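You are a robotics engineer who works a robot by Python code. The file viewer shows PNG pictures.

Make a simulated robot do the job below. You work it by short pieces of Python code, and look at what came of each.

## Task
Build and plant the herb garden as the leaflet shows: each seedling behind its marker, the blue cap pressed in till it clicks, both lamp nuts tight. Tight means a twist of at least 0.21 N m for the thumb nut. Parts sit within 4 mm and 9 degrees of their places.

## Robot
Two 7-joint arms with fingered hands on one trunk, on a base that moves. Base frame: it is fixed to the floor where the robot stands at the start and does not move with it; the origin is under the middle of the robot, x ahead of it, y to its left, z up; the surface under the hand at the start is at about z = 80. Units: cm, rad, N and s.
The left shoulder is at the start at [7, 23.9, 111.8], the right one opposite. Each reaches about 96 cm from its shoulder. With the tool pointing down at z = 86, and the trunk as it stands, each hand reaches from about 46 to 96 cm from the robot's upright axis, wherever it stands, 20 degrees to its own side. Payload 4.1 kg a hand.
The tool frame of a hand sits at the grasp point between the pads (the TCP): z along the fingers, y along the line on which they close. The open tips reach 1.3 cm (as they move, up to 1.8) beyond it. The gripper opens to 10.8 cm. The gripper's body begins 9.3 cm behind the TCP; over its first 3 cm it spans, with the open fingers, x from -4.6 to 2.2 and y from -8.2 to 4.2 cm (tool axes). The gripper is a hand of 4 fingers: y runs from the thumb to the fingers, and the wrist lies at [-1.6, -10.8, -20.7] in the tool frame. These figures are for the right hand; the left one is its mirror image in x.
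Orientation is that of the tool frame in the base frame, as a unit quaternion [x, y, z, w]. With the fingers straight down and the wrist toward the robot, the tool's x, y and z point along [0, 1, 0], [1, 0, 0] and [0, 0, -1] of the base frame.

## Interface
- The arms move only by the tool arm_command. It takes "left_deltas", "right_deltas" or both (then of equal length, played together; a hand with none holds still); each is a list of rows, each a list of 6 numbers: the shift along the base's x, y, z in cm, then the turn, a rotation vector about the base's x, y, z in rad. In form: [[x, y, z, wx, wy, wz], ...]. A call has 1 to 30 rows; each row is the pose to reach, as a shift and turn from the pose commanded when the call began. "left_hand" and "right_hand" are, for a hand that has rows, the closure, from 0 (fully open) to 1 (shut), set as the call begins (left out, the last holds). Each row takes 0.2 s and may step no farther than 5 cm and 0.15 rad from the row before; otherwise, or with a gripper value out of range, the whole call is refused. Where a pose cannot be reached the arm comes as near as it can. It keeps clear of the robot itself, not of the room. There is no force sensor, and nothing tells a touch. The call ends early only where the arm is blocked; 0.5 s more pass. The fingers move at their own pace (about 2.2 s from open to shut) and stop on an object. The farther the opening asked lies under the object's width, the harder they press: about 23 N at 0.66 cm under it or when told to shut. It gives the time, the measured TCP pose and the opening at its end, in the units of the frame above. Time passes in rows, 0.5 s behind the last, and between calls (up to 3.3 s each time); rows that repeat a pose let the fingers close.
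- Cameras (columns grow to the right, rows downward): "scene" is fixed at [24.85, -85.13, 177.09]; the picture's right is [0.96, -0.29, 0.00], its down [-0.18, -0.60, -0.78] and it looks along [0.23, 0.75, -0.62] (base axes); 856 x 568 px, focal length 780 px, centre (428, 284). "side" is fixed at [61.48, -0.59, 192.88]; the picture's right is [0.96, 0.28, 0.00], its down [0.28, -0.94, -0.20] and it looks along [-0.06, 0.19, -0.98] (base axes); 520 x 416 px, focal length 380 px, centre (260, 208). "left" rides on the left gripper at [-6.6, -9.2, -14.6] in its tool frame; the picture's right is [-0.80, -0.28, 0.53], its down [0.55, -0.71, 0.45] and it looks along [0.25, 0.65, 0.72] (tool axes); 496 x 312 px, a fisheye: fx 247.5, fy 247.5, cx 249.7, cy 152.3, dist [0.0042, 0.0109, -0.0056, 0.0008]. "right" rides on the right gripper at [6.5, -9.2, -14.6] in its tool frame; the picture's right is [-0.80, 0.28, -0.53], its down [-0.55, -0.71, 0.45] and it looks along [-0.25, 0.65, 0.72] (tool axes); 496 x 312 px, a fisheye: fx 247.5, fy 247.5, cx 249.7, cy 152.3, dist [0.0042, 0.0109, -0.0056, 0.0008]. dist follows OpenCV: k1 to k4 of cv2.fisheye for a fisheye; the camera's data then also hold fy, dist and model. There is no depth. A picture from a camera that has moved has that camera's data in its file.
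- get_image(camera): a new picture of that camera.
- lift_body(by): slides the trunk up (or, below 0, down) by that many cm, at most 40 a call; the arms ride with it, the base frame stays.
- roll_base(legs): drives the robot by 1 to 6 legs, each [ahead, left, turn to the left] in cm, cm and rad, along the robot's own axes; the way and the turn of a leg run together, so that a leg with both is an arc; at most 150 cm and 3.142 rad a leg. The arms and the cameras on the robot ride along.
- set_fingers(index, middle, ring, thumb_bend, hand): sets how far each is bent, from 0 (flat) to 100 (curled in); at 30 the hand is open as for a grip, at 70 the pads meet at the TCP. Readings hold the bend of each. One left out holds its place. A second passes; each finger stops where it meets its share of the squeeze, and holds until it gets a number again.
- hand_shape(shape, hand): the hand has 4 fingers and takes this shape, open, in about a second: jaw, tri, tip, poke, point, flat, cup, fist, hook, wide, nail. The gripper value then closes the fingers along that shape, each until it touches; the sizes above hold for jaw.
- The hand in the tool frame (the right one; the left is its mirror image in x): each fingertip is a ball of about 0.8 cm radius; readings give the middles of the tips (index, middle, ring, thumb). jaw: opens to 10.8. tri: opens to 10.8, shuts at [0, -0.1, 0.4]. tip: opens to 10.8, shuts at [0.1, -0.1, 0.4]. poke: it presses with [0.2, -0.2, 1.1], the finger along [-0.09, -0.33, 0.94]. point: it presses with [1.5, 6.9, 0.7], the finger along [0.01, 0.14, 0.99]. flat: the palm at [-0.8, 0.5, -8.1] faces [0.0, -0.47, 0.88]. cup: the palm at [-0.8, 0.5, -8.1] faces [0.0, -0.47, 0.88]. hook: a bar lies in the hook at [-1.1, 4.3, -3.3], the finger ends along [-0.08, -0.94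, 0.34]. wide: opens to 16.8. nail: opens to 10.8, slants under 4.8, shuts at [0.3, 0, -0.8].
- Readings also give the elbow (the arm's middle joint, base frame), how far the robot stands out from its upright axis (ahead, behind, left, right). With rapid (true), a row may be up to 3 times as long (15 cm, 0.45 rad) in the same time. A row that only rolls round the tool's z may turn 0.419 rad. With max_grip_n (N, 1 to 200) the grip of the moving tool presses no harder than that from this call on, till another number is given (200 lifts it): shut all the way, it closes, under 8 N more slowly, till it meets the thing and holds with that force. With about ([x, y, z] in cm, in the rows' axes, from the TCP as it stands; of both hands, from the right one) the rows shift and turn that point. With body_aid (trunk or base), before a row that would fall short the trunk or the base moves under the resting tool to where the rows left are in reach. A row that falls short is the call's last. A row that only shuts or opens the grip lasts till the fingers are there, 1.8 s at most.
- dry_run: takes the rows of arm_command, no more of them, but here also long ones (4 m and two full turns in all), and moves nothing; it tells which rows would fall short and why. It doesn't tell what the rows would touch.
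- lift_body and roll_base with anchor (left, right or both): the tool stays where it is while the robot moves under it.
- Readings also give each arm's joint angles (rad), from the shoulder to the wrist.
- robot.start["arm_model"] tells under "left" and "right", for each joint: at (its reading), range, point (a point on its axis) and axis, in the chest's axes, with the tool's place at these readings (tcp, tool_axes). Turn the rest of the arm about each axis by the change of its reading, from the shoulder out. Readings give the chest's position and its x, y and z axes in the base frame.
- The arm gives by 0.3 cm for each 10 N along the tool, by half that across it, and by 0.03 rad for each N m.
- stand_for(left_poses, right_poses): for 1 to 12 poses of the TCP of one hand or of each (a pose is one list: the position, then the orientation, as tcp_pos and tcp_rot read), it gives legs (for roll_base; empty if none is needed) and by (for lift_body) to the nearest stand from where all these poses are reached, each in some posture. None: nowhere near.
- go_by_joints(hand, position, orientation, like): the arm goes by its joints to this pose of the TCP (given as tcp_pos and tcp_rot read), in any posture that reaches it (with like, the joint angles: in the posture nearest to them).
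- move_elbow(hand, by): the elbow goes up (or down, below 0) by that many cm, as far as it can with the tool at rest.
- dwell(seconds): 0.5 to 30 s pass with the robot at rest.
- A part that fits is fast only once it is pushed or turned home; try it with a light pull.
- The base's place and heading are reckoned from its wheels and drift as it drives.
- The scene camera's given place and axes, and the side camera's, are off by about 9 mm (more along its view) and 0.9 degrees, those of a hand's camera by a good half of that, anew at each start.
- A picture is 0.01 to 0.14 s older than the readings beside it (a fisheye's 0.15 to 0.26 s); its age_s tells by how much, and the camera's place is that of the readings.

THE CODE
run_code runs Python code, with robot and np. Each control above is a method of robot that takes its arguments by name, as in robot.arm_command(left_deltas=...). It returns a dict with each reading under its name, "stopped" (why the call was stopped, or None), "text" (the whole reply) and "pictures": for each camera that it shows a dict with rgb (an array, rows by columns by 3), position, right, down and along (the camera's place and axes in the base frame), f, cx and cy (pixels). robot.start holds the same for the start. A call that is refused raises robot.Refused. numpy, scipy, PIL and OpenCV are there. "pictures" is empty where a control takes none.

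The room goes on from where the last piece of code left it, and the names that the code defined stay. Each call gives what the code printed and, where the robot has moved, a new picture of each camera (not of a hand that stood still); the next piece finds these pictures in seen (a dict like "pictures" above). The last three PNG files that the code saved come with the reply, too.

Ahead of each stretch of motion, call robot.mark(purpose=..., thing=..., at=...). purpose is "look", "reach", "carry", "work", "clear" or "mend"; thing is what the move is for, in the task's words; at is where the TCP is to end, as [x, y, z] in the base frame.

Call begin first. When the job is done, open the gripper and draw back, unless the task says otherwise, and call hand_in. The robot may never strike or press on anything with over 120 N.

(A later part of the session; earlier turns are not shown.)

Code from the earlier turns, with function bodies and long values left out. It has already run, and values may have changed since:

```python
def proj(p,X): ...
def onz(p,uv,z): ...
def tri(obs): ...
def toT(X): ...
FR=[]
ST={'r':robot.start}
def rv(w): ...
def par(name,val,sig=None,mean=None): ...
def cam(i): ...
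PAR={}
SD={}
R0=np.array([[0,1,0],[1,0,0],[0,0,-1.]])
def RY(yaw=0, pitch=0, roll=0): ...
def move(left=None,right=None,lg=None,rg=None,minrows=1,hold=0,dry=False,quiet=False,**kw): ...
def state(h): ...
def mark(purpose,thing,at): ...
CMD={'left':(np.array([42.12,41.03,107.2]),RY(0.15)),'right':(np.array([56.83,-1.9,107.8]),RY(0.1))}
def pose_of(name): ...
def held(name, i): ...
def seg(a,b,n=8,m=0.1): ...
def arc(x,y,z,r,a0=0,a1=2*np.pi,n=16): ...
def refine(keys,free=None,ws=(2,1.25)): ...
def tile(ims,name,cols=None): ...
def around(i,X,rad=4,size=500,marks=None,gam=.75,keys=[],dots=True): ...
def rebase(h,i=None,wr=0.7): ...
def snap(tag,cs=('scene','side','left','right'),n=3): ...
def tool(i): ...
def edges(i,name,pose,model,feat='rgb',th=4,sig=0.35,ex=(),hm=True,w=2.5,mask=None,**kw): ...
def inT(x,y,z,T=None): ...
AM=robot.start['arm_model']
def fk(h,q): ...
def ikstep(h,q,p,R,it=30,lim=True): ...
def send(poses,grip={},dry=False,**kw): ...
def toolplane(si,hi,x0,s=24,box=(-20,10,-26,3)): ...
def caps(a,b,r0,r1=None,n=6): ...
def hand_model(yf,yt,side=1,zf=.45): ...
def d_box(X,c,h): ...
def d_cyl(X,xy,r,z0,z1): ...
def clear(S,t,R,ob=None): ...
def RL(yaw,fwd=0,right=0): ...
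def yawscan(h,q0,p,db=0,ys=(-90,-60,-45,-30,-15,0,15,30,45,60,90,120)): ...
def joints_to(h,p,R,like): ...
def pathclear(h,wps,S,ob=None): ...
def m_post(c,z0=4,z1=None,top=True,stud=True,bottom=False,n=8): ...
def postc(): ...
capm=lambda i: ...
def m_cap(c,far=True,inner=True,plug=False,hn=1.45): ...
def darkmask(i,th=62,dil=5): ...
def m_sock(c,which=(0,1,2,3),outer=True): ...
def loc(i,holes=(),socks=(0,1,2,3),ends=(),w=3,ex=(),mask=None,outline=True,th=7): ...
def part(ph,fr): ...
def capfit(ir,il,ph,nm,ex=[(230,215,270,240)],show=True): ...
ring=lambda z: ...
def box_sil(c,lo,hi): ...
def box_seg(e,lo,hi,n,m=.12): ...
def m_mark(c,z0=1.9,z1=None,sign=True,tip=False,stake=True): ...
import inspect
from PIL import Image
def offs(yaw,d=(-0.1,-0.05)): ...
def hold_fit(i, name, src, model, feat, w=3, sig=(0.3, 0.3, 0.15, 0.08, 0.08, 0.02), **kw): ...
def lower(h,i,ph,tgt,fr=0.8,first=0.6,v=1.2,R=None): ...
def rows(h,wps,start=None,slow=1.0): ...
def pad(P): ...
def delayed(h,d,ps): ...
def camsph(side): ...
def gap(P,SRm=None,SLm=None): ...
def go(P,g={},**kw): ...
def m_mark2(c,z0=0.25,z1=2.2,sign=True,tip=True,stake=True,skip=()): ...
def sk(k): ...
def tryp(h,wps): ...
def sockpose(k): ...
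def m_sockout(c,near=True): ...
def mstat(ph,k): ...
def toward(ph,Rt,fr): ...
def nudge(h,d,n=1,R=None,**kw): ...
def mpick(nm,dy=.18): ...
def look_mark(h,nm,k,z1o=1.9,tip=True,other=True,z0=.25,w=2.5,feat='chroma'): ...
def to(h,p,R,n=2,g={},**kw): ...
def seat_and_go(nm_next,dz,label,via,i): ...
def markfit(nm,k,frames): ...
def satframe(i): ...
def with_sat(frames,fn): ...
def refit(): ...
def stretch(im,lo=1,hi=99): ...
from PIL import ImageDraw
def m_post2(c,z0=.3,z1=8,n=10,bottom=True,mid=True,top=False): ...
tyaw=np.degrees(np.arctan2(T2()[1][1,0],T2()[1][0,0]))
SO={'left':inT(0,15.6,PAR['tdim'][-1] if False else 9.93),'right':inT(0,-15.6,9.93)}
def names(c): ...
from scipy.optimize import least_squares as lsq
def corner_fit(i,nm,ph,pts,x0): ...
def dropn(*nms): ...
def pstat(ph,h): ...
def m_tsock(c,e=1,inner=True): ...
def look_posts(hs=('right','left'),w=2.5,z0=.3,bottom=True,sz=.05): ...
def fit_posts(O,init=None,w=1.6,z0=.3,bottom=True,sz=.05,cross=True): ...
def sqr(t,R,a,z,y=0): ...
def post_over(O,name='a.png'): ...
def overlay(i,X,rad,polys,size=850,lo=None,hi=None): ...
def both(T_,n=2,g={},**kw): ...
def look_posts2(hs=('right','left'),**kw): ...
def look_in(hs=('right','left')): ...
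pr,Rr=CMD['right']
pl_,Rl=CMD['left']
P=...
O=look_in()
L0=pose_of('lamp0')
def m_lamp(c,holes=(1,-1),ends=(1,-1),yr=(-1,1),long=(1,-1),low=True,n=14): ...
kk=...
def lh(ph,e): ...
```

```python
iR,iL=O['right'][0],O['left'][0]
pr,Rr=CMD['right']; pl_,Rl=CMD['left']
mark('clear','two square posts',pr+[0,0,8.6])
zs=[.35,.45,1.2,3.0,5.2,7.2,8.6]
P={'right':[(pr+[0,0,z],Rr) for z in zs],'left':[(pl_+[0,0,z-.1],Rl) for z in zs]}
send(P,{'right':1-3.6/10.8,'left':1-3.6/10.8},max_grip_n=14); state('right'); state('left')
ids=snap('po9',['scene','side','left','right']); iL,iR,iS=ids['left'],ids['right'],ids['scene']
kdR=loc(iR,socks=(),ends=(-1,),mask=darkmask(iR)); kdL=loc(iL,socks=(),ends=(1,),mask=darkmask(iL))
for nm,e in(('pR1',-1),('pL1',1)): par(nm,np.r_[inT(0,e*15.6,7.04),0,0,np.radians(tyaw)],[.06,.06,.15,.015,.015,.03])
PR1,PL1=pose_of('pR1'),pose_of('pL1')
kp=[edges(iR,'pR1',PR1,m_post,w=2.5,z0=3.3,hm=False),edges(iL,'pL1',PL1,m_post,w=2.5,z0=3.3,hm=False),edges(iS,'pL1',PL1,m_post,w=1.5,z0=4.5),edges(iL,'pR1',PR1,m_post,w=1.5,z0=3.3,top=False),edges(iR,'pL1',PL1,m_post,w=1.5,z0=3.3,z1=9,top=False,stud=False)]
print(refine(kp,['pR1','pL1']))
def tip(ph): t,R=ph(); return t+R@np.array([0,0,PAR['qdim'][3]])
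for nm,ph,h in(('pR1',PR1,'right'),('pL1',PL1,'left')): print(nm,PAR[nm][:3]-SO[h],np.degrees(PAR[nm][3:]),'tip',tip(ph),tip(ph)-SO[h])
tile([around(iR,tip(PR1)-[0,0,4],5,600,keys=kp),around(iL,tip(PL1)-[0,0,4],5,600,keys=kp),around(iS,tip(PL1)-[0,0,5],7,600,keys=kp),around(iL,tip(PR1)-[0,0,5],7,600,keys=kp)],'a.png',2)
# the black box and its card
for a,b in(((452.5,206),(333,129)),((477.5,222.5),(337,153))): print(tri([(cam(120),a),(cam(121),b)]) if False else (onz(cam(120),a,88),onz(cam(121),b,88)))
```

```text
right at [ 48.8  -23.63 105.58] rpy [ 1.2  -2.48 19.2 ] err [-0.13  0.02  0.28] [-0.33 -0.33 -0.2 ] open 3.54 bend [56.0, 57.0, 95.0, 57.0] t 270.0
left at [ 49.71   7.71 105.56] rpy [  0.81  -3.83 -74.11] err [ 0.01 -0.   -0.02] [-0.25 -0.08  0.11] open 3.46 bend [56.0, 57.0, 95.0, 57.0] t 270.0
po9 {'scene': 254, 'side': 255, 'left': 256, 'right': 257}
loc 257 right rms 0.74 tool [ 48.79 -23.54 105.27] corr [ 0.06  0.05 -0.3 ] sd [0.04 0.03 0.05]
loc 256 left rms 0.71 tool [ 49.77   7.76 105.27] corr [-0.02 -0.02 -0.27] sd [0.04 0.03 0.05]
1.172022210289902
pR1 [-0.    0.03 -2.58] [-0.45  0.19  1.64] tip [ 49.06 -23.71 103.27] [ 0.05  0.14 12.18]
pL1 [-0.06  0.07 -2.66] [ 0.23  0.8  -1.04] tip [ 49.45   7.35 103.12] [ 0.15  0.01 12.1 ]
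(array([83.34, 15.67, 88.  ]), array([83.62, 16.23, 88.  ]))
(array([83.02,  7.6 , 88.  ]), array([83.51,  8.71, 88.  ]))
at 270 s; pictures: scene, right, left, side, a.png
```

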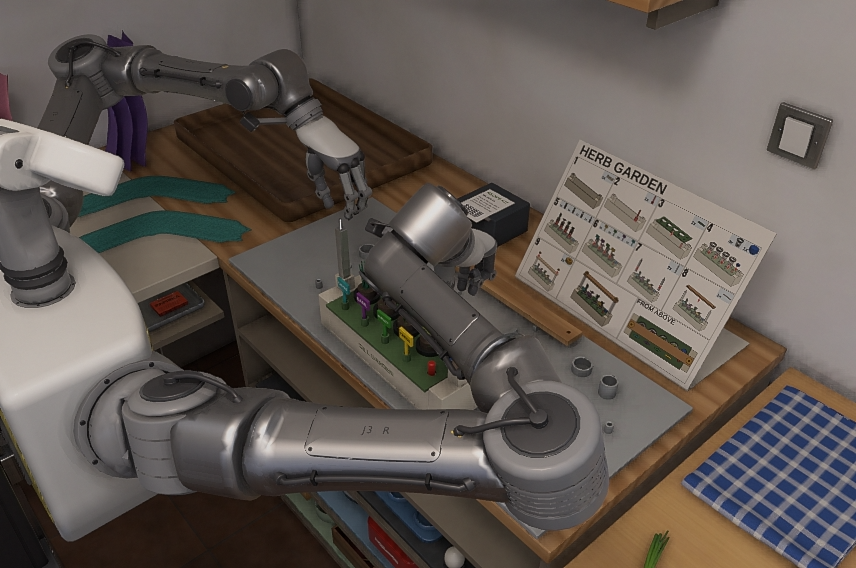

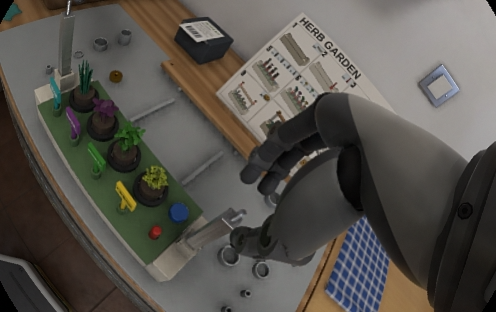

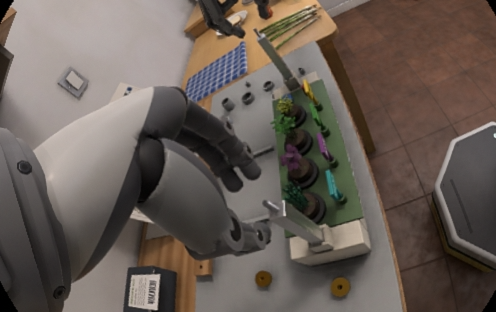

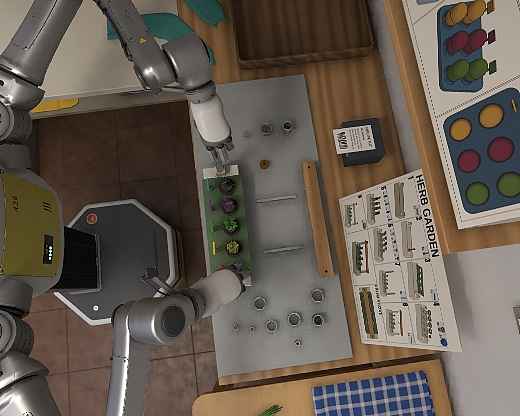

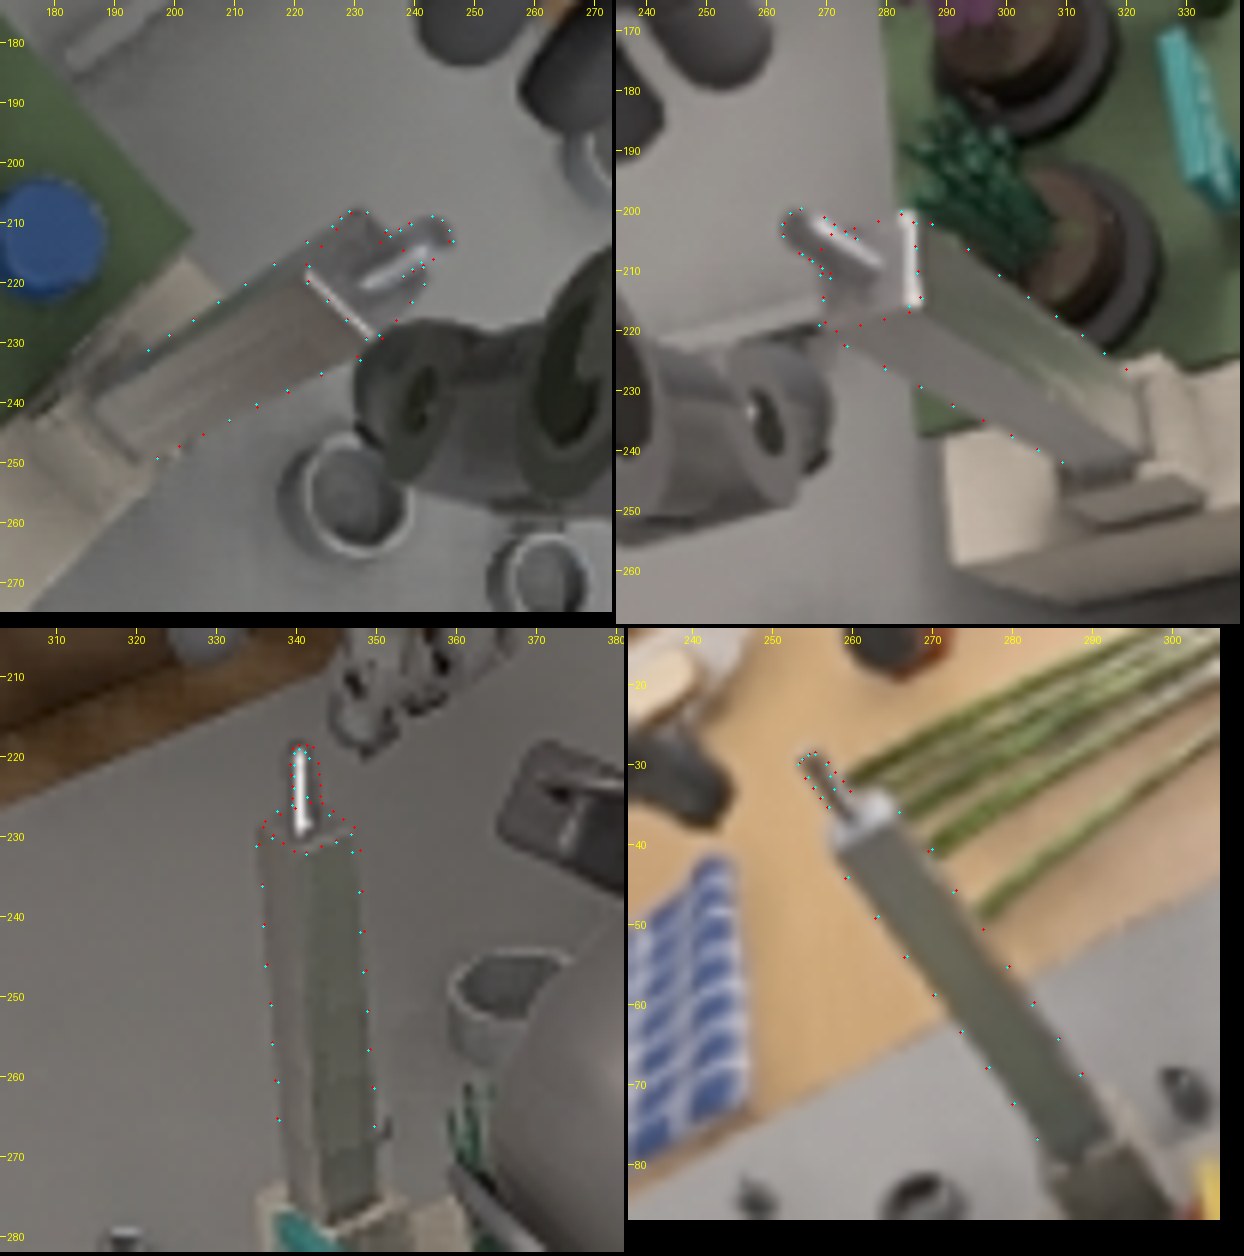

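```python
rebase('right',iR,0); rebase('left',iL,0)
lyaw=np.degrees(PAR['lamp0'][5])
hR_,hL_=lh(L0,-1),lh(L0,1)
bR=np.array([hR_[0]+.1,hR_[1]+.3,hR_[2]-.18]); bL=np.array([hL_[0]+.1,hL_[1]-.3,hL_[2]-.18])
pr=CMD['right'][0]; pl_=CMD['left'][0]
wR=[(pr+[7,0,1.0],12,2.5,3.0),(bR+[-1.5,0,11],lyaw,3.6,3.0),(bR+[0,0,4.0],lyaw,2.0,0)]
wL=[(pl_+[7,0,1.0],-52,2.5,3.0),(bL+[-1.5,0,11],lyaw-3,3.6,3.0),(bL+[0,0,4.0],lyaw,2.0,0)]
print(move(right=wR+[(bR,0,2,0)],left=wL+[(bL,0,2,0)],dry=True)['text'][:400])
sR=np.array([49.1,-23.55,105.2]); sL=np.array([49.4,7.05,105.2])
print(move(right=[(bR,0,4.9,0),(bR+[-8,0,20],0,4.9,3),(sR,0,4.9,0),(sR-[0,0,3],0,4.9,0)],left=[(bL,0,4.9,0),(bL+[-8,0,20],0,4.9,3),(sL,0,4.9,0),(sL-[0,0,3],0,4.9,0)],dry=True)['text'][:600])
print(AM.keys() if isinstance(AM,dict) else type(AM)); 
o=fk('right',np.array(ST['r']['right_joint angles'])); print([np.shape(x) for x in o]); print(np.round(o[0],1)); print(np.round(o[2],1) if len(o)>2 else '')
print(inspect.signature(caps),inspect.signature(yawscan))
```

```text
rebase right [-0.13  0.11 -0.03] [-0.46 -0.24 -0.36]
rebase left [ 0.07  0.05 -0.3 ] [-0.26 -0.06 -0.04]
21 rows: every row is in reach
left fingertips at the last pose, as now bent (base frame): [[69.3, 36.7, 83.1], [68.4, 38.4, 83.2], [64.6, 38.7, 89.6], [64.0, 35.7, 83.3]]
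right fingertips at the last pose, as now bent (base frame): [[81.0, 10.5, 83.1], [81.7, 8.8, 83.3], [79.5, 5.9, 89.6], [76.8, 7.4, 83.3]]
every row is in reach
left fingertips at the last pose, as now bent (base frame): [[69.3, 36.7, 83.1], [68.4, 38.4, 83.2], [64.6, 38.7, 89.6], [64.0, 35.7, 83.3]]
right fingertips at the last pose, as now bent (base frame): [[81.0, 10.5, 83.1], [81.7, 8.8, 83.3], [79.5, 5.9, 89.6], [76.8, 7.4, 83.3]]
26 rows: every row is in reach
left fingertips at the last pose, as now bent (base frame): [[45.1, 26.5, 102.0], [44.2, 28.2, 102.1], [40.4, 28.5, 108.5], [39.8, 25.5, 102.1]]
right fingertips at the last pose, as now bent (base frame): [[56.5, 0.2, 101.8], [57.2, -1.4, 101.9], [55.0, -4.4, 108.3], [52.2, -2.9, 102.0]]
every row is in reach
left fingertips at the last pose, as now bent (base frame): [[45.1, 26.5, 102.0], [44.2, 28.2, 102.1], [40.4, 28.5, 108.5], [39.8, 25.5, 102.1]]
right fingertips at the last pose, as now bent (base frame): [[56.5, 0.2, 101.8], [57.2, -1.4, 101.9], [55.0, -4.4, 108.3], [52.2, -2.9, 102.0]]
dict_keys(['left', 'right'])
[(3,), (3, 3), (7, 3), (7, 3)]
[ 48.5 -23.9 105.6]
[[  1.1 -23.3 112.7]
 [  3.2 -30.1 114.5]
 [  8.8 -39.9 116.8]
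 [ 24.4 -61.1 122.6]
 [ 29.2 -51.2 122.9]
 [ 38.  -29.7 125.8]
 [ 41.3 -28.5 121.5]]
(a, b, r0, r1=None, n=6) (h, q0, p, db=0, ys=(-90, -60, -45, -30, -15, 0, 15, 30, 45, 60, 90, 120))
at 270 s; pictures: scene, side
```

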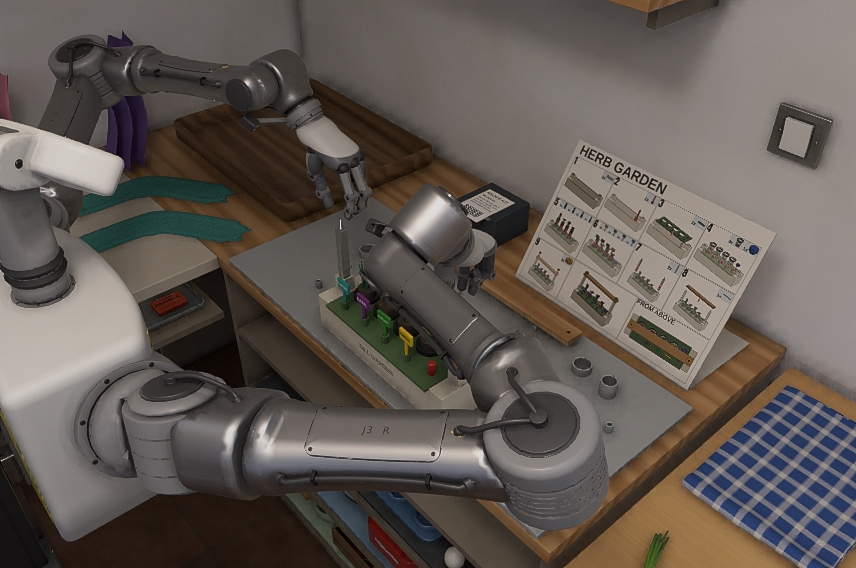

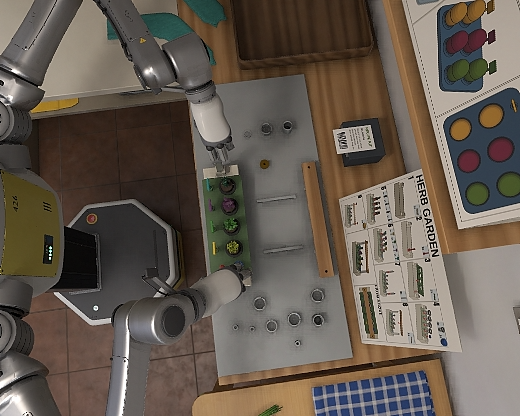

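```python
def segd(a,b,c,d,n=25):
    s=np.linspace(0,1,n)[:,None]; A=a+(b-a)*s; B=c+(d-c)*s; return np.linalg.norm(A[:,None]-B[None],axis=2).min()
def armpath(h,ps,q=None):
    q=np.array(ST['r'][h+'_joint angles']) if q is None else q; out=[]
    for p,R in ps:
        o=ikstep(h,q,p,R); q=np.array(o[0] if isinstance(o,tuple) else o); out.append(q.copy())
    return out
posts=[(SO[h].copy(),SO[h]+[0,0,12.2]) for h in SO]
for h,w,b in(('right',wR,bR),('left',wL,bL)):
    ps=rows(h,w+[(b,0,2,0)]); qs=armpath(h,ps)
    for (p,R),q in list(zip(ps,qs))[-9::2]:
        t,Rt,J,A=fk(h,q); ax=A[5]*(-np.sign(A[5][2]))   # pointing downwards along joint 6
        m=J[5]+ax*10; f0=J[4]+(J[5]-J[4])*.3
        print(h,np.round(p,1),'err',round(np.linalg.norm(t-p),2),'elbow',np.round(J[3]),'wrist',np.round(J[5]),'motor end',np.round(m),'dist',np.round([min(segd(J[3],J[5],*P_) for P_ in posts),min(segd(J[5],m,*P_) for P_ in posts),min(segd(f0,J[5]+ax*6,*P_) for P_ in posts)],1))
t,Rt,J,A=fk('left',np.array(ST['r']['left_joint angles'])); print(np.round(J,1),np.round(A,2))
c=cam(iS); im=Image.fromarray(FR[iS]['rgb']).resize((1712,1136),Image.LANCZOS); D=ImageDraw.Draw(im)
for h in('left','right'):
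    t,Rt,J,A=fk(h,np.array(ST['r'][h+'_joint angles'])); ax=A[5]*(-np.sign(A[5][2]))
    for X in list(J[3:])+[J[5]+ax*5,J[5]+ax*10]:
        uv=np.ravel(proj(c,X))*2; D.ellipse([uv[0]-5,uv[1]-5,uv[0]+5,uv[1]+5],fill=(255,0,0))
im.crop((100,50,1300,1100)).save('a.png')
```

```text
right [ 70.6 -24.   96.8] err 0.0 elbow [ 36. -51. 116.] wrist [ 60. -26. 118.] motor end [ 52. -22. 112.] dist [16.8  9.5 12.6]
right [ 74.3 -24.1  93.1] err 0.0 elbow [ 37. -48. 114.] wrist [ 64. -26. 114.] motor end [ 56. -21. 108.] dist [15.1  9.2 11.6]
right [ 75.3 -24.2  89.2] err 0.0 elbow [ 38. -47. 112.] wrist [ 64. -26. 110.] motor end [ 57. -21. 104.] dist [13.2  8.7 10.2]
right [ 75.7 -24.2  86.1] err 0.0 elbow [ 38. -46. 110.] wrist [ 65. -26. 107.] motor end [ 58. -22. 101.] dist [12.   8.9  9.4]
right [ 75.7 -24.2  83.5] err 0.01 elbow [ 38. -46. 109.] wrist [ 65. -26. 104.] motor end [ 58. -22.  99.] dist [11.3  8.8  9.2]
left [71.2  6.7 96.4] err 0.0 elbow [ 37.  35. 119.] wrist [ 61.  10. 117.] motor end [ 53.   7. 112.] dist [17.5  9.4 12.8]
left [74.4  6.5 92.8] err 0.0 elbow [ 38.  32. 116.] wrist [ 64.   9. 113.] motor end [ 56.   5. 108.] dist [15.3  8.6 11.5]
left [75.3  6.5 88.9] err 0.0 elbow [ 39.  31. 114.] wrist [ 64.   8. 110.] motor end [ 57.   5. 104.] dist [13.2  8.1  9.9]
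left [75.6  6.5 85.9] err 0.0 elbow [ 39.  30. 112.] wrist [ 65.   8. 107.] motor end [ 57.   5. 101.] dist [11.9  8.3  9.1]
left [75.6  6.5 83.4] err 0.01 elbow [ 39.  30. 111.] wrist [ 65.   8. 104.] motor end [57.  5. 98.] dist [11.   8.2  8.8]
[[  1.    9.8 112.8]
 [  3.2  16.6 114.7]
 [  9.2  26.  117.1]
 [ 25.9  46.3 123.4]
 [ 32.7  37.8 124.9]
 [ 47.3  19.6 125.7]
 [ 48.3  16.1 121.5]] [[ 0.   -0.95 -0.3 ]
 [ 0.08 -0.3   0.95]
 [-0.53 -0.82 -0.21]
 [ 0.29  0.06 -0.96]
 [-0.38  0.92 -0.06]
 [-0.92 -0.38  0.08]
 [-0.19  0.62  0.76]]
at 270 s; pictures: a.png
```

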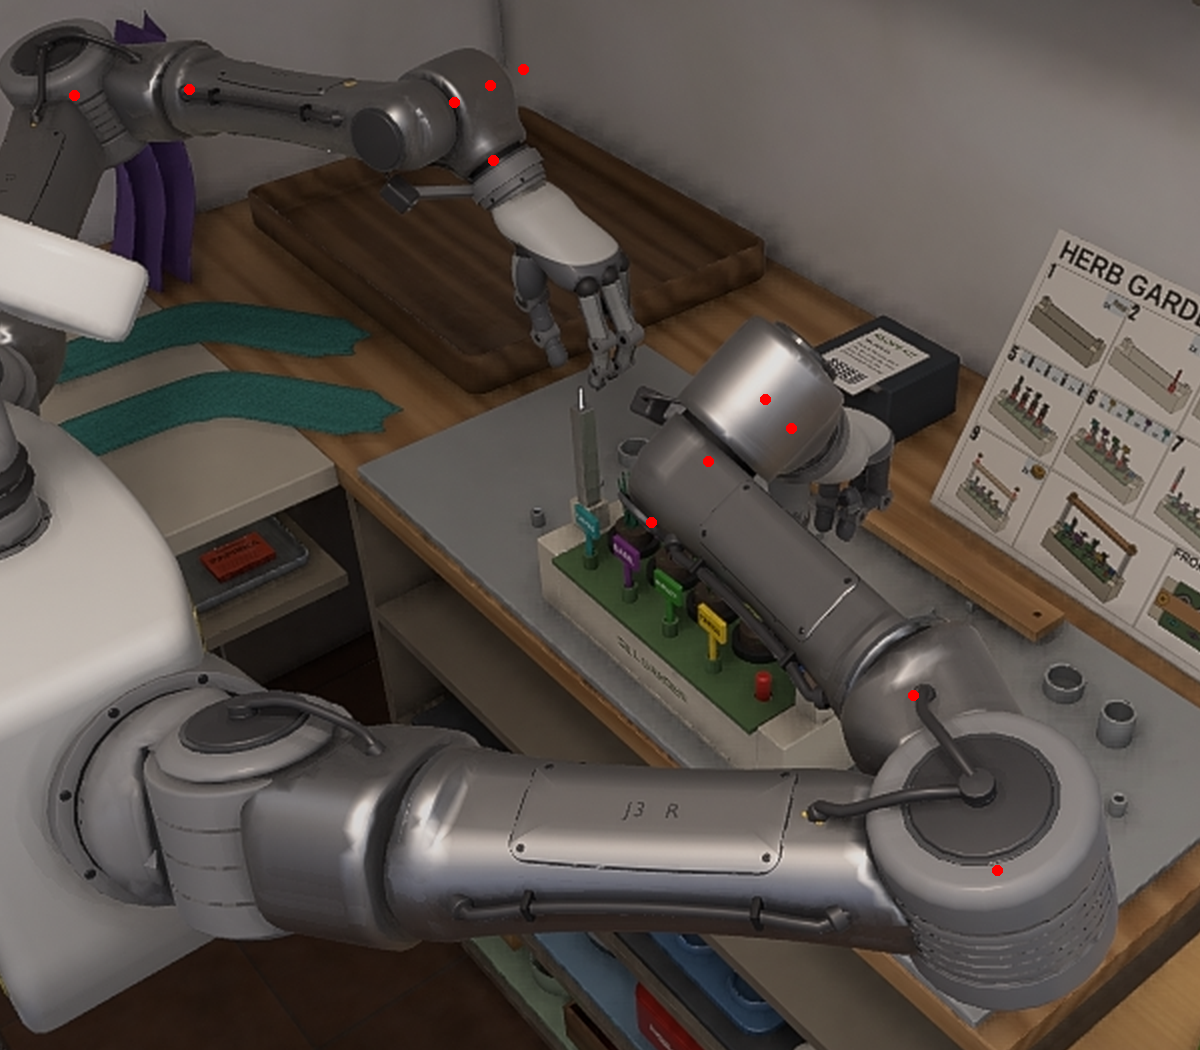

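```python
def armclear(h,q,dz=0):
    t,Rt,J,A=fk(h,q); J=J+[0,0,dz]; ax=A[5]*(1 if h=='left' else 1)
    if h=='right': ax=A[5]*SGR
    f0=J[4]+(J[5]-J[4])*.3
    return np.round([min(segd(J[3],f0,*P_) for P_ in posts)-5,min(segd(f0+ax*3,J[5]+ax*6,*P_) for P_ in posts)-5.3,min(segd(J[5],J[5]+ax*7.5,*P_) for P_ in posts)-4.8],1),np.round(J[3])
t,Rt,J,A=fk('right',np.array(ST['r']['right_joint angles'])); SGR=-np.sign(A[5][2]); print(SGR)
def swivel(h,q,p,R,dq):
    q=q.copy(); q[2]+=dq; o=ikstep(h,q,p,R,it=60); return np.array(o[0] if isinstance(o,tuple) else o)
for h,w,b in(('right',wR,bR),('left',wL,bL)):
    ps=rows(h,w+[(b,0,2,0)]); q=armpath(h,ps)[-1]; print(h,np.round(q,2))
    for dq in(-1.2,-.8,-.4,0,.4,.8,1.2):
        q2=swivel(h,q,b,RY(0),dq); print('  ',dq,*armclear(h,q2),round(np.linalg.norm(fk(h,q2)[0]-b),2))
    q2=swivel(h,q,b-[0,0,10],RY(0),0); print('   trunk+10',*armclear(h,q2,10))
print(ST['r']['trunk travel left (down, up)'])
```

```text
-1.0
right [ 1.27  0.74 -1.39  1.39  0.88 -0.99  1.15]
   -1.2 [8.6 3.3 5.1] [ 39. -43. 120.] 0.0
   -0.8 [8.3 3.1 5.2] [ 39. -45. 116.] 0.0
   -0.4 [8.  2.9 5.4] [ 38. -46. 112.] 0.0
   0 [7.5 2.7 5.6] [ 38. -46. 109.] 0.01
   0.4 [7.  2.3 6. ] [ 37. -46. 105.] 0.0
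   0.8 [6.2 1.7 6.5] [ 36. -45. 101.] 0.0
   1.2 [5.2 1.  7. ] [ 36. -43.  98.] 0.0
   trunk+10 [7.1 2.3 5.5] [ 37. -44. 113.]
left [ 1.37  0.68 -1.53  1.37  0.92 -0.95  1.26]
   -1.2 [8.3 2.9 4.7] [ 40.  25. 121.] 0.0
   -0.8 [8.1 2.7 4.7] [ 40.  27. 118.] 0.0
   -0.4 [7.8 2.6 4.9] [ 40.  29. 114.] 0.0
   0 [7.4 2.4 5.1] [ 39.  30. 111.] 0.01
   0.4 [6.9 2.  5.5] [ 38.  30. 107.] 0.0
   0.8 [6.2 1.6 5.9] [ 38.  29. 103.] 0.0
   1.2 [5.4 1.  6.4] [ 37.  28. 100.] 0.0
   trunk+10 [7.1 2.  5. ] [ 39.  28. 115.]
[-63.5, 30.5]
at 270 s; pictures: none, as the robot has not moved
```

```python
mark('reach','wooden lamp bar',bR)
move(right=wR,left=wL,rg=1-5.8/10.8,lg=1-5.8/10.8)
for h in('right','left'): print(h,*armclear(h,np.array(ST['r'][h+'_joint angles'])),toT(np.array(ST['r'][h+'_elbow'])),ST['r']['chest position'])
ids=snap('la1',['scene','side','left','right']); iL,iR,iS=ids['left'],ids['right'],ids['scene']
kR=[edges(iR,'lamp',L0,m_lamp,w=3.5,holes=(-1,),ends=(-1,),yr=(-1,.2))]; kL=[edges(iL,'lamp',L0,m_lamp,w=3.5,holes=(1,),ends=(1,),yr=(-.2,1))]
print(refine(kR,['f%d'%iR],ws=(3,2,1.25)),tool(iR)[0],bR); print(refine(kL,['f%d'%iL],ws=(3,2,1.25)),tool(iL)[0],bL)
tile([around(iR,hR_+[0,2,0],6,600,keys=kR),around(iL,hL_+[0,-2,0],6,600,keys=kL),around(ids['side'],np.array([52,-24,100.]),14,600),around(ids['side'],np.array([52,7,100.]),14,600)],'a.png',2)
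```

```text
18 rows
left at [75.62  6.33 87.45] rpy [-0.03 -0.16 -0.17] err [-0.   -0.15  0.06] [-0.03 -0.16 -0.25] open 5.55 bend [48.0, 49.0, 95.0, 49.0] t 274.1
right at [ 75.68 -24.32  87.55] rpy [ 0.06 -0.1   0.08] err [ 0.01 -0.17  0.02] [ 0.06 -0.1  -0.  ] open 5.6 bend [49.0, 49.0, 95.0, 49.0] t 274.1
right [9.2 3.3 5.2] [ 38. -47. 111.] [ 37.48 -47.21 111.57] [-2.17, -8.28, 113.08]
left [8.8 2.8 4.9] [ 39.  30. 114.] [ 38.97  30.65 113.3 ] [-2.17, -8.28, 113.08]
la1 {'scene': 258, 'side': 259, 'left': 260, 'right': 261}
0.6619437464301613 [ 75.71 -24.38  87.5 ] [ 75.67 -24.15  83.53]
0.5126747401056095 [75.72  6.31 87.69] [75.62  6.48 83.39]
at 274 s; pictures: scene, right, left, side, a.png
```

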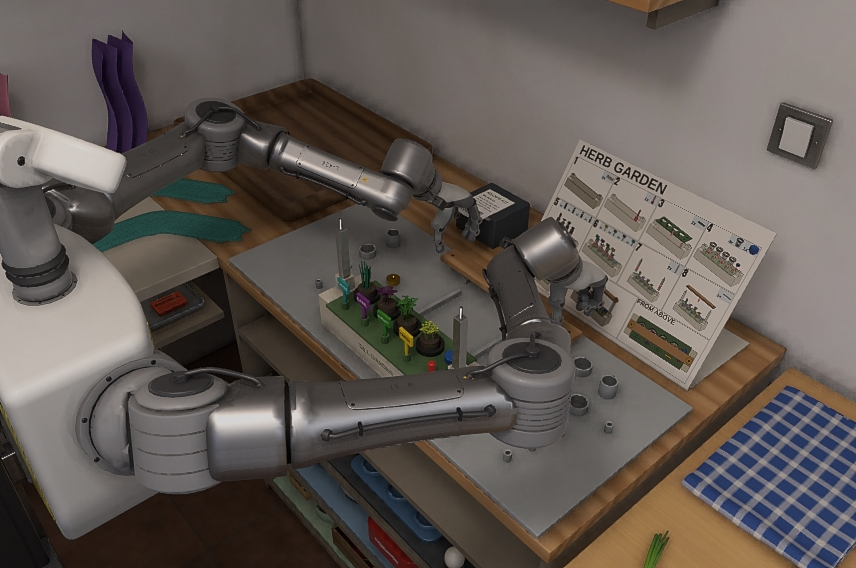

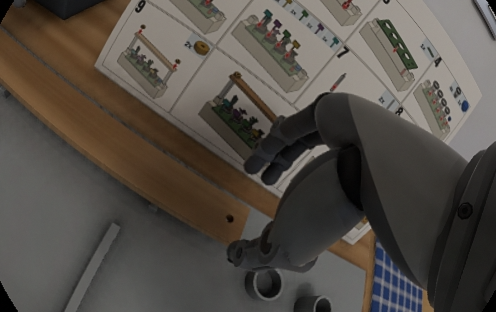

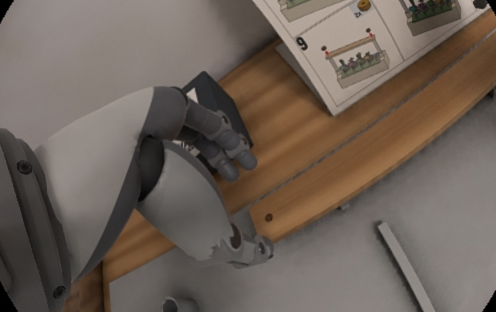

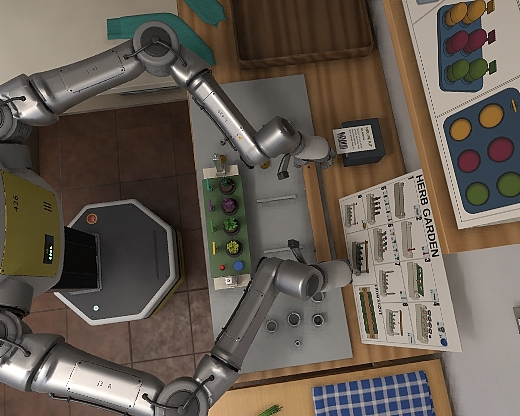

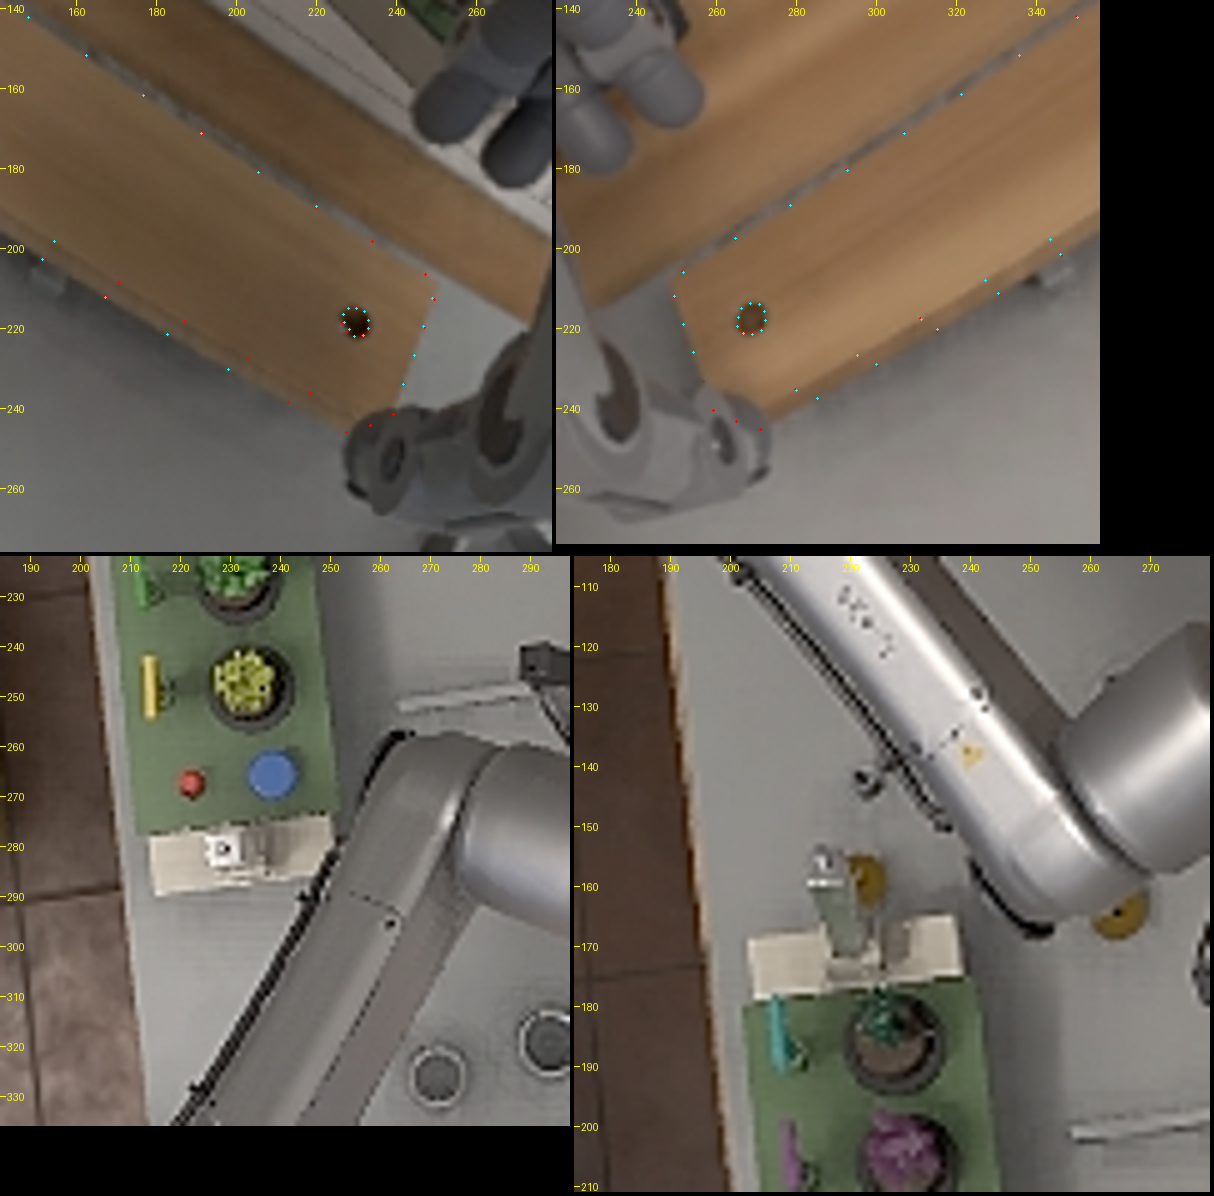

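```python
Xc=np.array([85,11,87.])
tile([around(q,Xc,7,480) for q in (152,156,237,222,223,215)],'a.png',3)
t,Rt=tool(iL); c=cam(iS)
tile([around(iS,t+[3,0,3],9,700),around(ids['side'],t+[3,0,3],9,700)],'b.png',2)
```

```text
at 274 s; pictures: a.png, b.png
```

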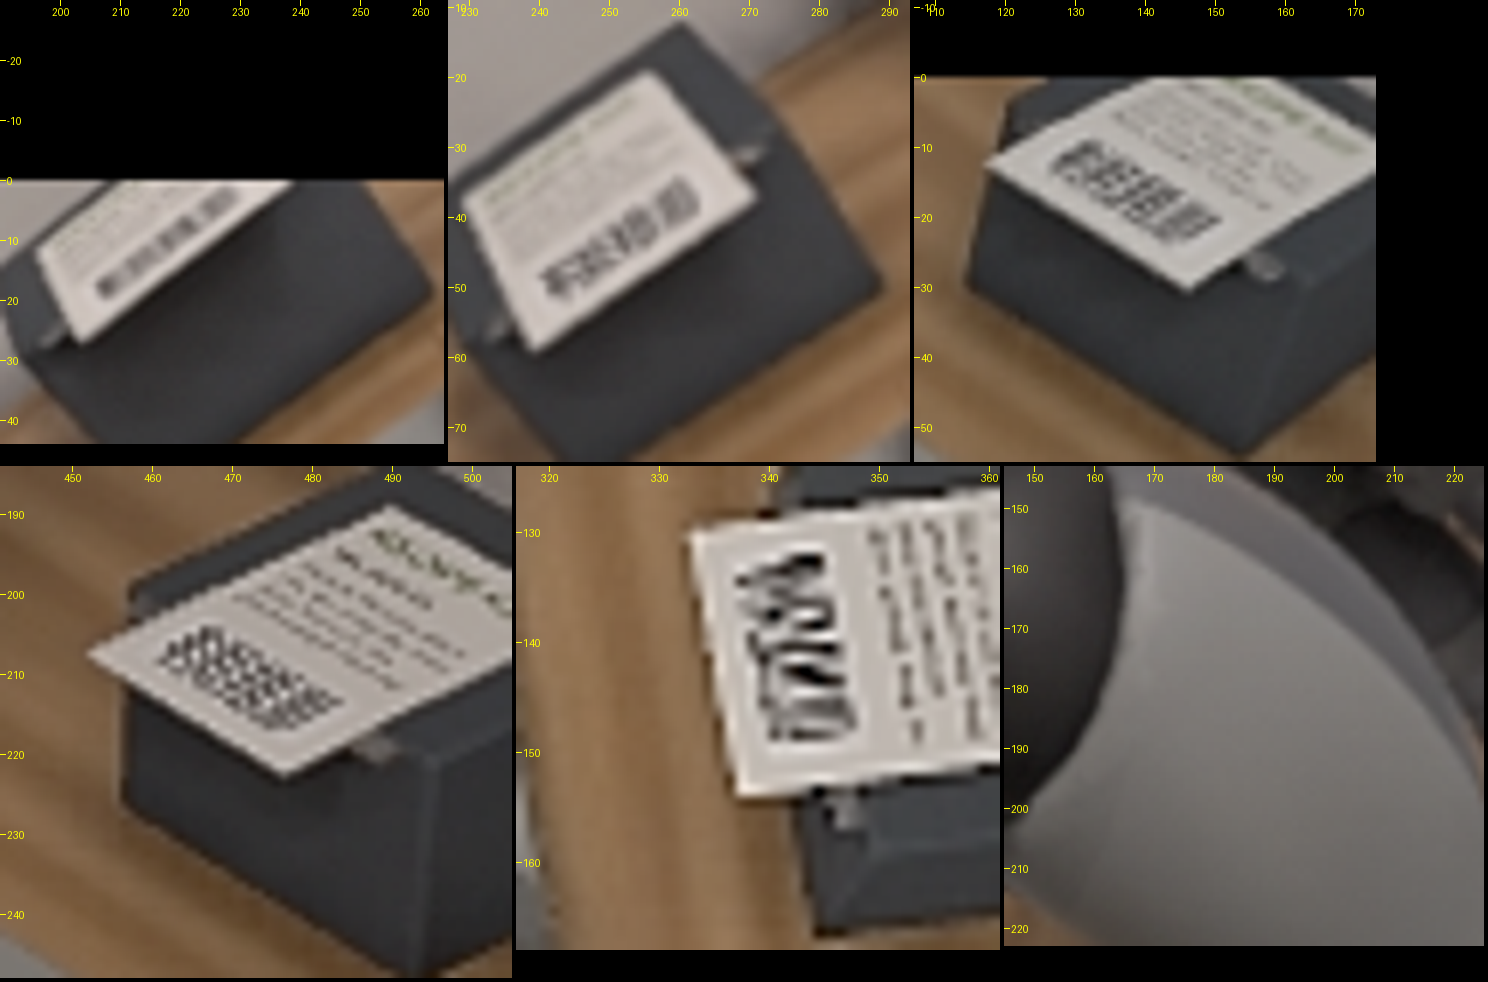

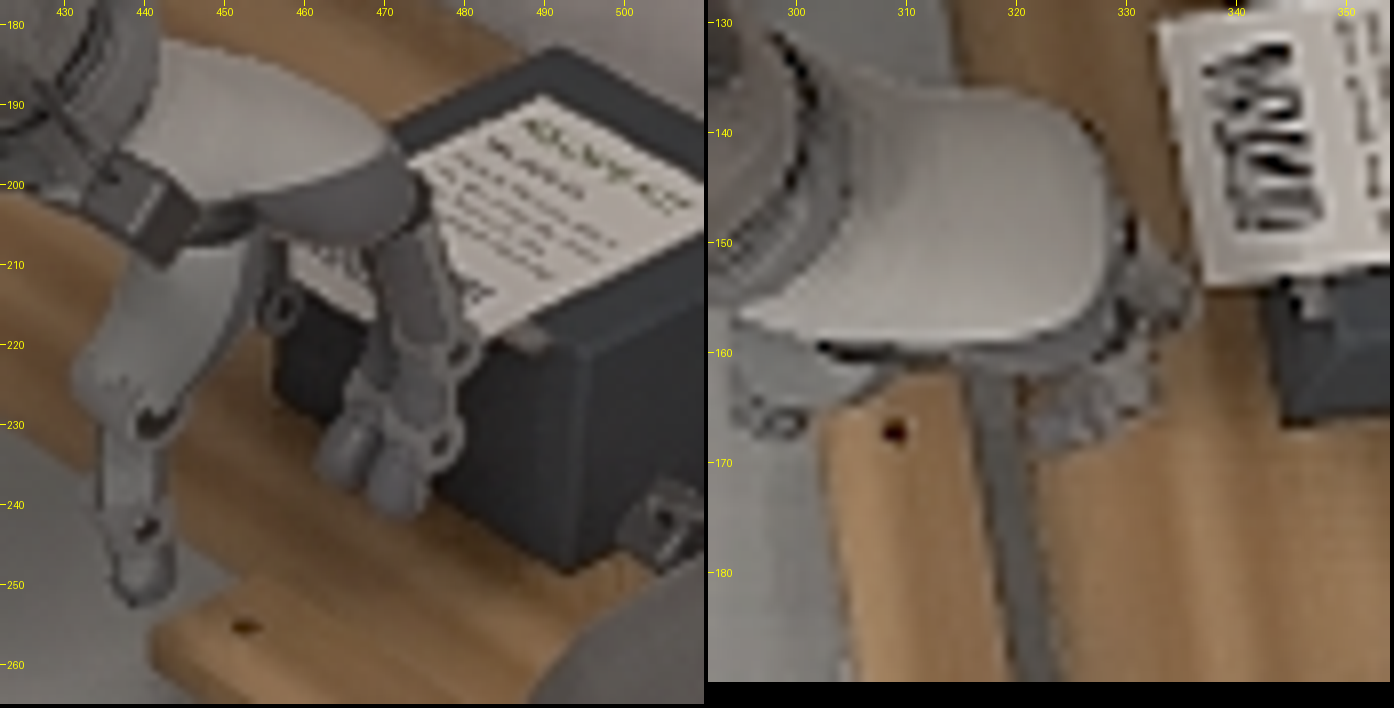

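```python
def tri2(obs,x0):
    s=lsq(lambda X:np.concatenate([np.ravel(proj(cam(i),X))-np.array(uv) for i,uv in obs]),x0); return np.round(s.x,2),np.round(s.fun,1)
print(tri2([(156,(271,37)),(237,(146,30.5)),(222,(476.5,223)),(223,(337,154))],[83,8,87.]))
print(tri2([(156,(239,59.5)),(237,(117,12)),(222,(451.7,207.4)),(223,(332.5,130)),(152,(203,27.5))],[83,15,87.]))
for z in(90.5,91.5,92.5): print(z,onz(cam(ids['side']),(336.3,155),z)-tool(iL)[0])
```

```text
(array([83.74,  8.61, 87.16]), array([ 0.6,  0.3, -0.2, -0.3,  0. , -0.4,  0.2,  0.2]))
(array([83.76, 16.38, 87.17]), array([ 0.2, -0.3, -0.5, -0.2, -0.1, -0.2,  0.3, -0.4,  0.6,  0.1]))
90.5 [6.82 1.01 2.81]
91.5 [6.56 0.69 3.81]
92.5 [6.29 0.37 4.81]
at 274 s; pictures: none, as the robot has not moved
```

```python
rebase('right',iR); rebase('left',iL)
move(right=[(bR+[0,0,2.2],lyaw,1.0,.6),(bR,lyaw,1.0,0)],left=[(bL+[0,0,2.2],lyaw,1.0,.6),(bL,lyaw,1.0,0)])
ids=snap('la2',['left','right']); iL,iR=ids['left'],ids['right']
kR=[edges(iR,'lamp',L0,m_lamp,w=3.5,holes=(-1,),ends=(-1,),yr=(-1,.2))]; kL=[edges(iL,'lamp',L0,m_lamp,w=3.5,holes=(1,),ends=(1,),yr=(-.2,1))]
print(refine(kR,['f%d'%iR],ws=(3,2,1.25)),tool(iR)[0],bR); print(refine(kL,['f%d'%iL],ws=(3,2,1.25)),tool(iL)[0],bL)
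print(ST['r']['right_fingertips'],ST['r']['left_fingertips'])
tile([around(iR,hR_+[0,1,0],5,700,keys=kR),around(iL,hL_+[0,-1,0],5,700,keys=kL)],'a.png',2)
```

```text
rebase right [ 0.05 -0.23 -0.03] [-0.13 -0.07  0.09]
rebase left [ 0.1  -0.17  0.31] [-0.01 -0.1  -0.1 ]
5 rows
left at [75.56  6.39 83.3 ] rpy [-0.03 -0.16 -0.17] err [-0.06 -0.09 -0.09] [-0.03 -0.16 -0.25] open 5.55 bend [48.0, 49.0, 95.0, 49.0] t 275.5
right at [ 75.82 -24.21  83.75] rpy [ 0.06 -0.1   0.08] err [ 0.15 -0.06  0.22] [ 0.06 -0.1  -0.  ] open 5.6 bend [49.0, 49.0, 95.0, 49.0] t 275.5
la2 {'left': 262, 'right': 263}
0.45605413041345455 [ 75.82 -24.21  83.82] [ 75.67 -24.15  83.53]
0.5968092467700965 [75.7   6.45 83.51] [75.62  6.48 83.39]
[[0.89, 3.55, 0.5], [-0.85, 3.65, 0.36], [-2.63, -0.71, -6.03], [-0.35, -3.74, 0.29]] [[-1.03, 3.62, 0.45], [0.87, 3.59, 0.49], [2.67, -0.8, -6.0], [0.4, -3.73, 0.3]]
at 275 s; pictures: scene, right, left, side, a.png
```

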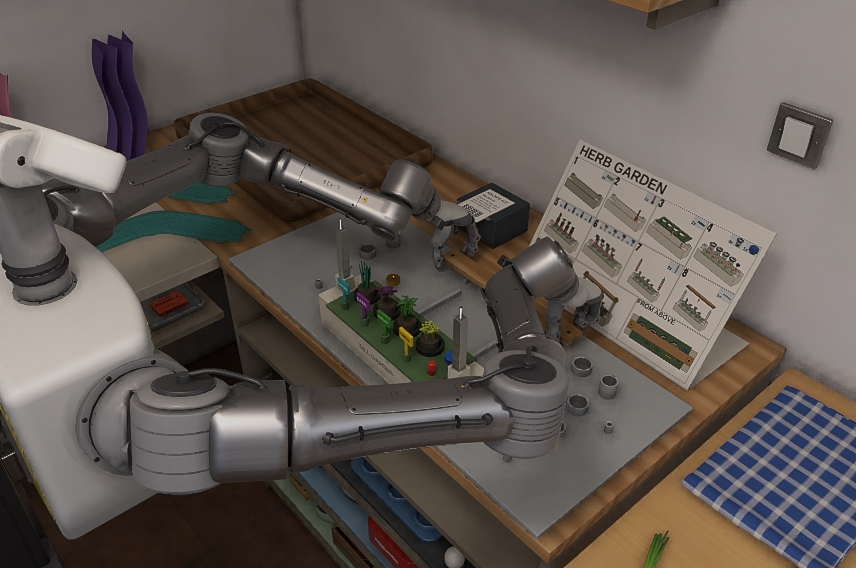

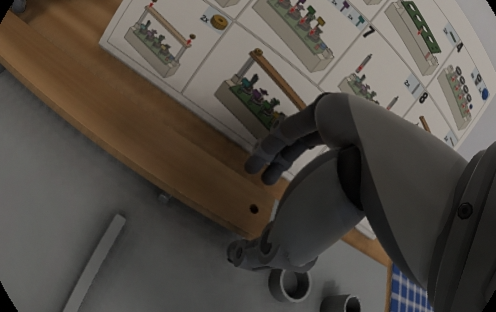

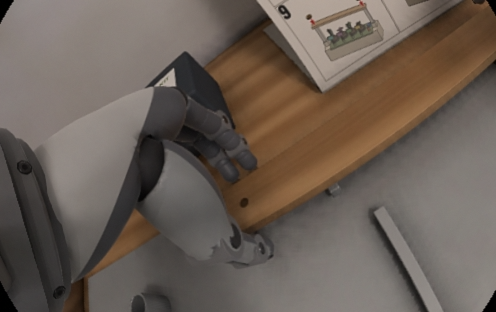

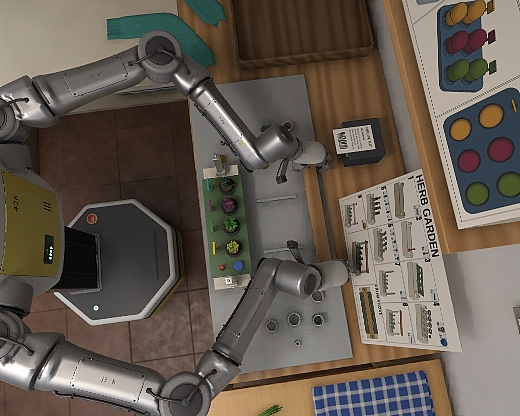

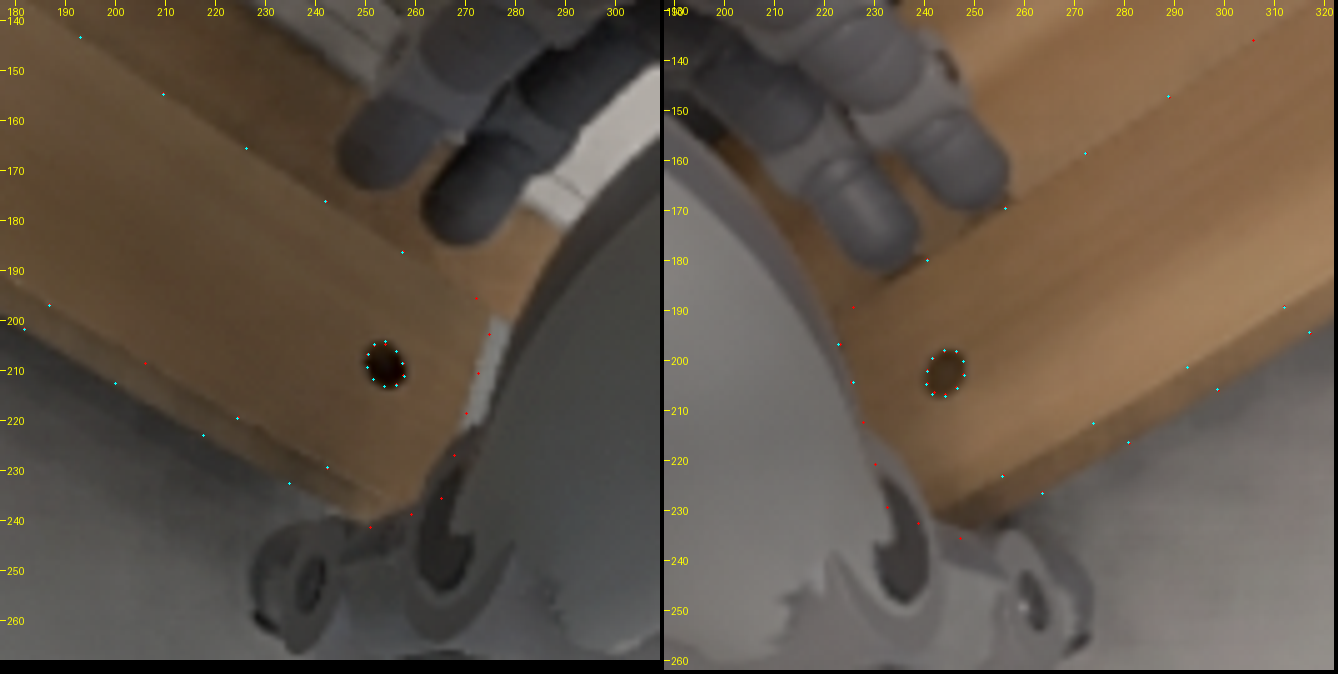

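```python
r=send({'right':[(CMD['right'][0]+[-.17,.05,-.36],CMD['right'][1])]*3,'left':[(CMD['left'][0]+[-.08,.02,-.17],CMD['left'][1])]*3},{'right':1,'left':1},max_grip_n=14)
state('right'); state('left'); print(r['right_fingertips'],r['left_fingertips'])
ids=snap('la3',['left','right']); iL,iR=ids['left'],ids['right']
def m_lampend(c,e=1):
    return m_lamp(c,holes=(e,),ends=(),yr=((-.1,.85) if e==1 else (-.85,.1)),n=14)
def lamp_in_hand(i,nm,e,init=None,w=3):
    if init is not None:
        t,R=tool(i); Ru=R@R0.T; ot,oR=init(); M=Ru.T@oR; z=M[:,2]; a=np.cross([0,0,1.],z); Mz=rv([a[0],a[1],0]).T@M
        par(nm,np.r_[Ru.T@(ot-t),a[:2],np.arctan2(Mz[1,0],Mz[0,0])],[.5,.5,.5,.03,.05,.03])
    else: par(nm,PAR[nm].copy(),[.5,.5,.5,.03,.05,.03])
    dropn(nm); ph=held(nm,i); k=[edges(i,nm,ph,m_lampend,w=w,e=e,th=3)]
    er=refine(k,[nm],ws=(w*.7,1.25)); t,R=tool(i); print(nm,'rms %.2f'%er,'hole in hand',(R@R0.T).T@(lh(ph,e)-t),'ang',np.degrees(PAR[nm][3:]),'world hole',lh(ph,e))
    return ph,k
phR,kR=lamp_in_hand(iR,'hlR',-1,L0); phL,kL=lamp_in_hand(iL,'hlL',1,L0)
tile([around(iR,hR_+[0,1,0],5,700,keys=kR),around(iL,hL_+[0,-1,0],5,700,keys=kL)],'a.png',2)
```

```text
right at [ 75.58 -24.07  83.22] rpy [ 0.06 -0.1   0.08] err [0.09 0.03 0.05] [ 0.06 -0.1  -0.  ] open 3.42 bend [57.0, 57.0, 95.0, 56.0] t 276.5
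left at [75.55  6.55 83.16] rpy [-0.03 -0.16 -0.17] err [ 0.01  0.05 -0.06] [-0.03 -0.16 -0.25] open 3.32 bend [57.0, 57.0, 95.0, 56.0] t 276.5
[[1.03, 2.41, 0.5], [-0.95, 2.41, 0.44], [-2.63, -0.71, -6.03], [-0.16, -2.9, 0.32]] [[-1.06, 2.34, 0.52], [0.87, 2.39, 0.51], [2.67, -0.8, -6.0], [0.17, -2.92, 0.33]]
la3 {'left': 264, 'right': 265}
hlR rms 0.35 hole in hand [-0.21 -0.28  0.6 ] ang [-0.34  0.13 -0.1 ] world hole [ 75.33 -24.33  83.82]
hlL rms 0.39 hole in hand [-0.23  0.32  0.53] ang [-0.16 -0.77  0.37] world hole [75.26  6.84 83.68]
at 276 s; pictures: scene, right, left, side, a.png
```

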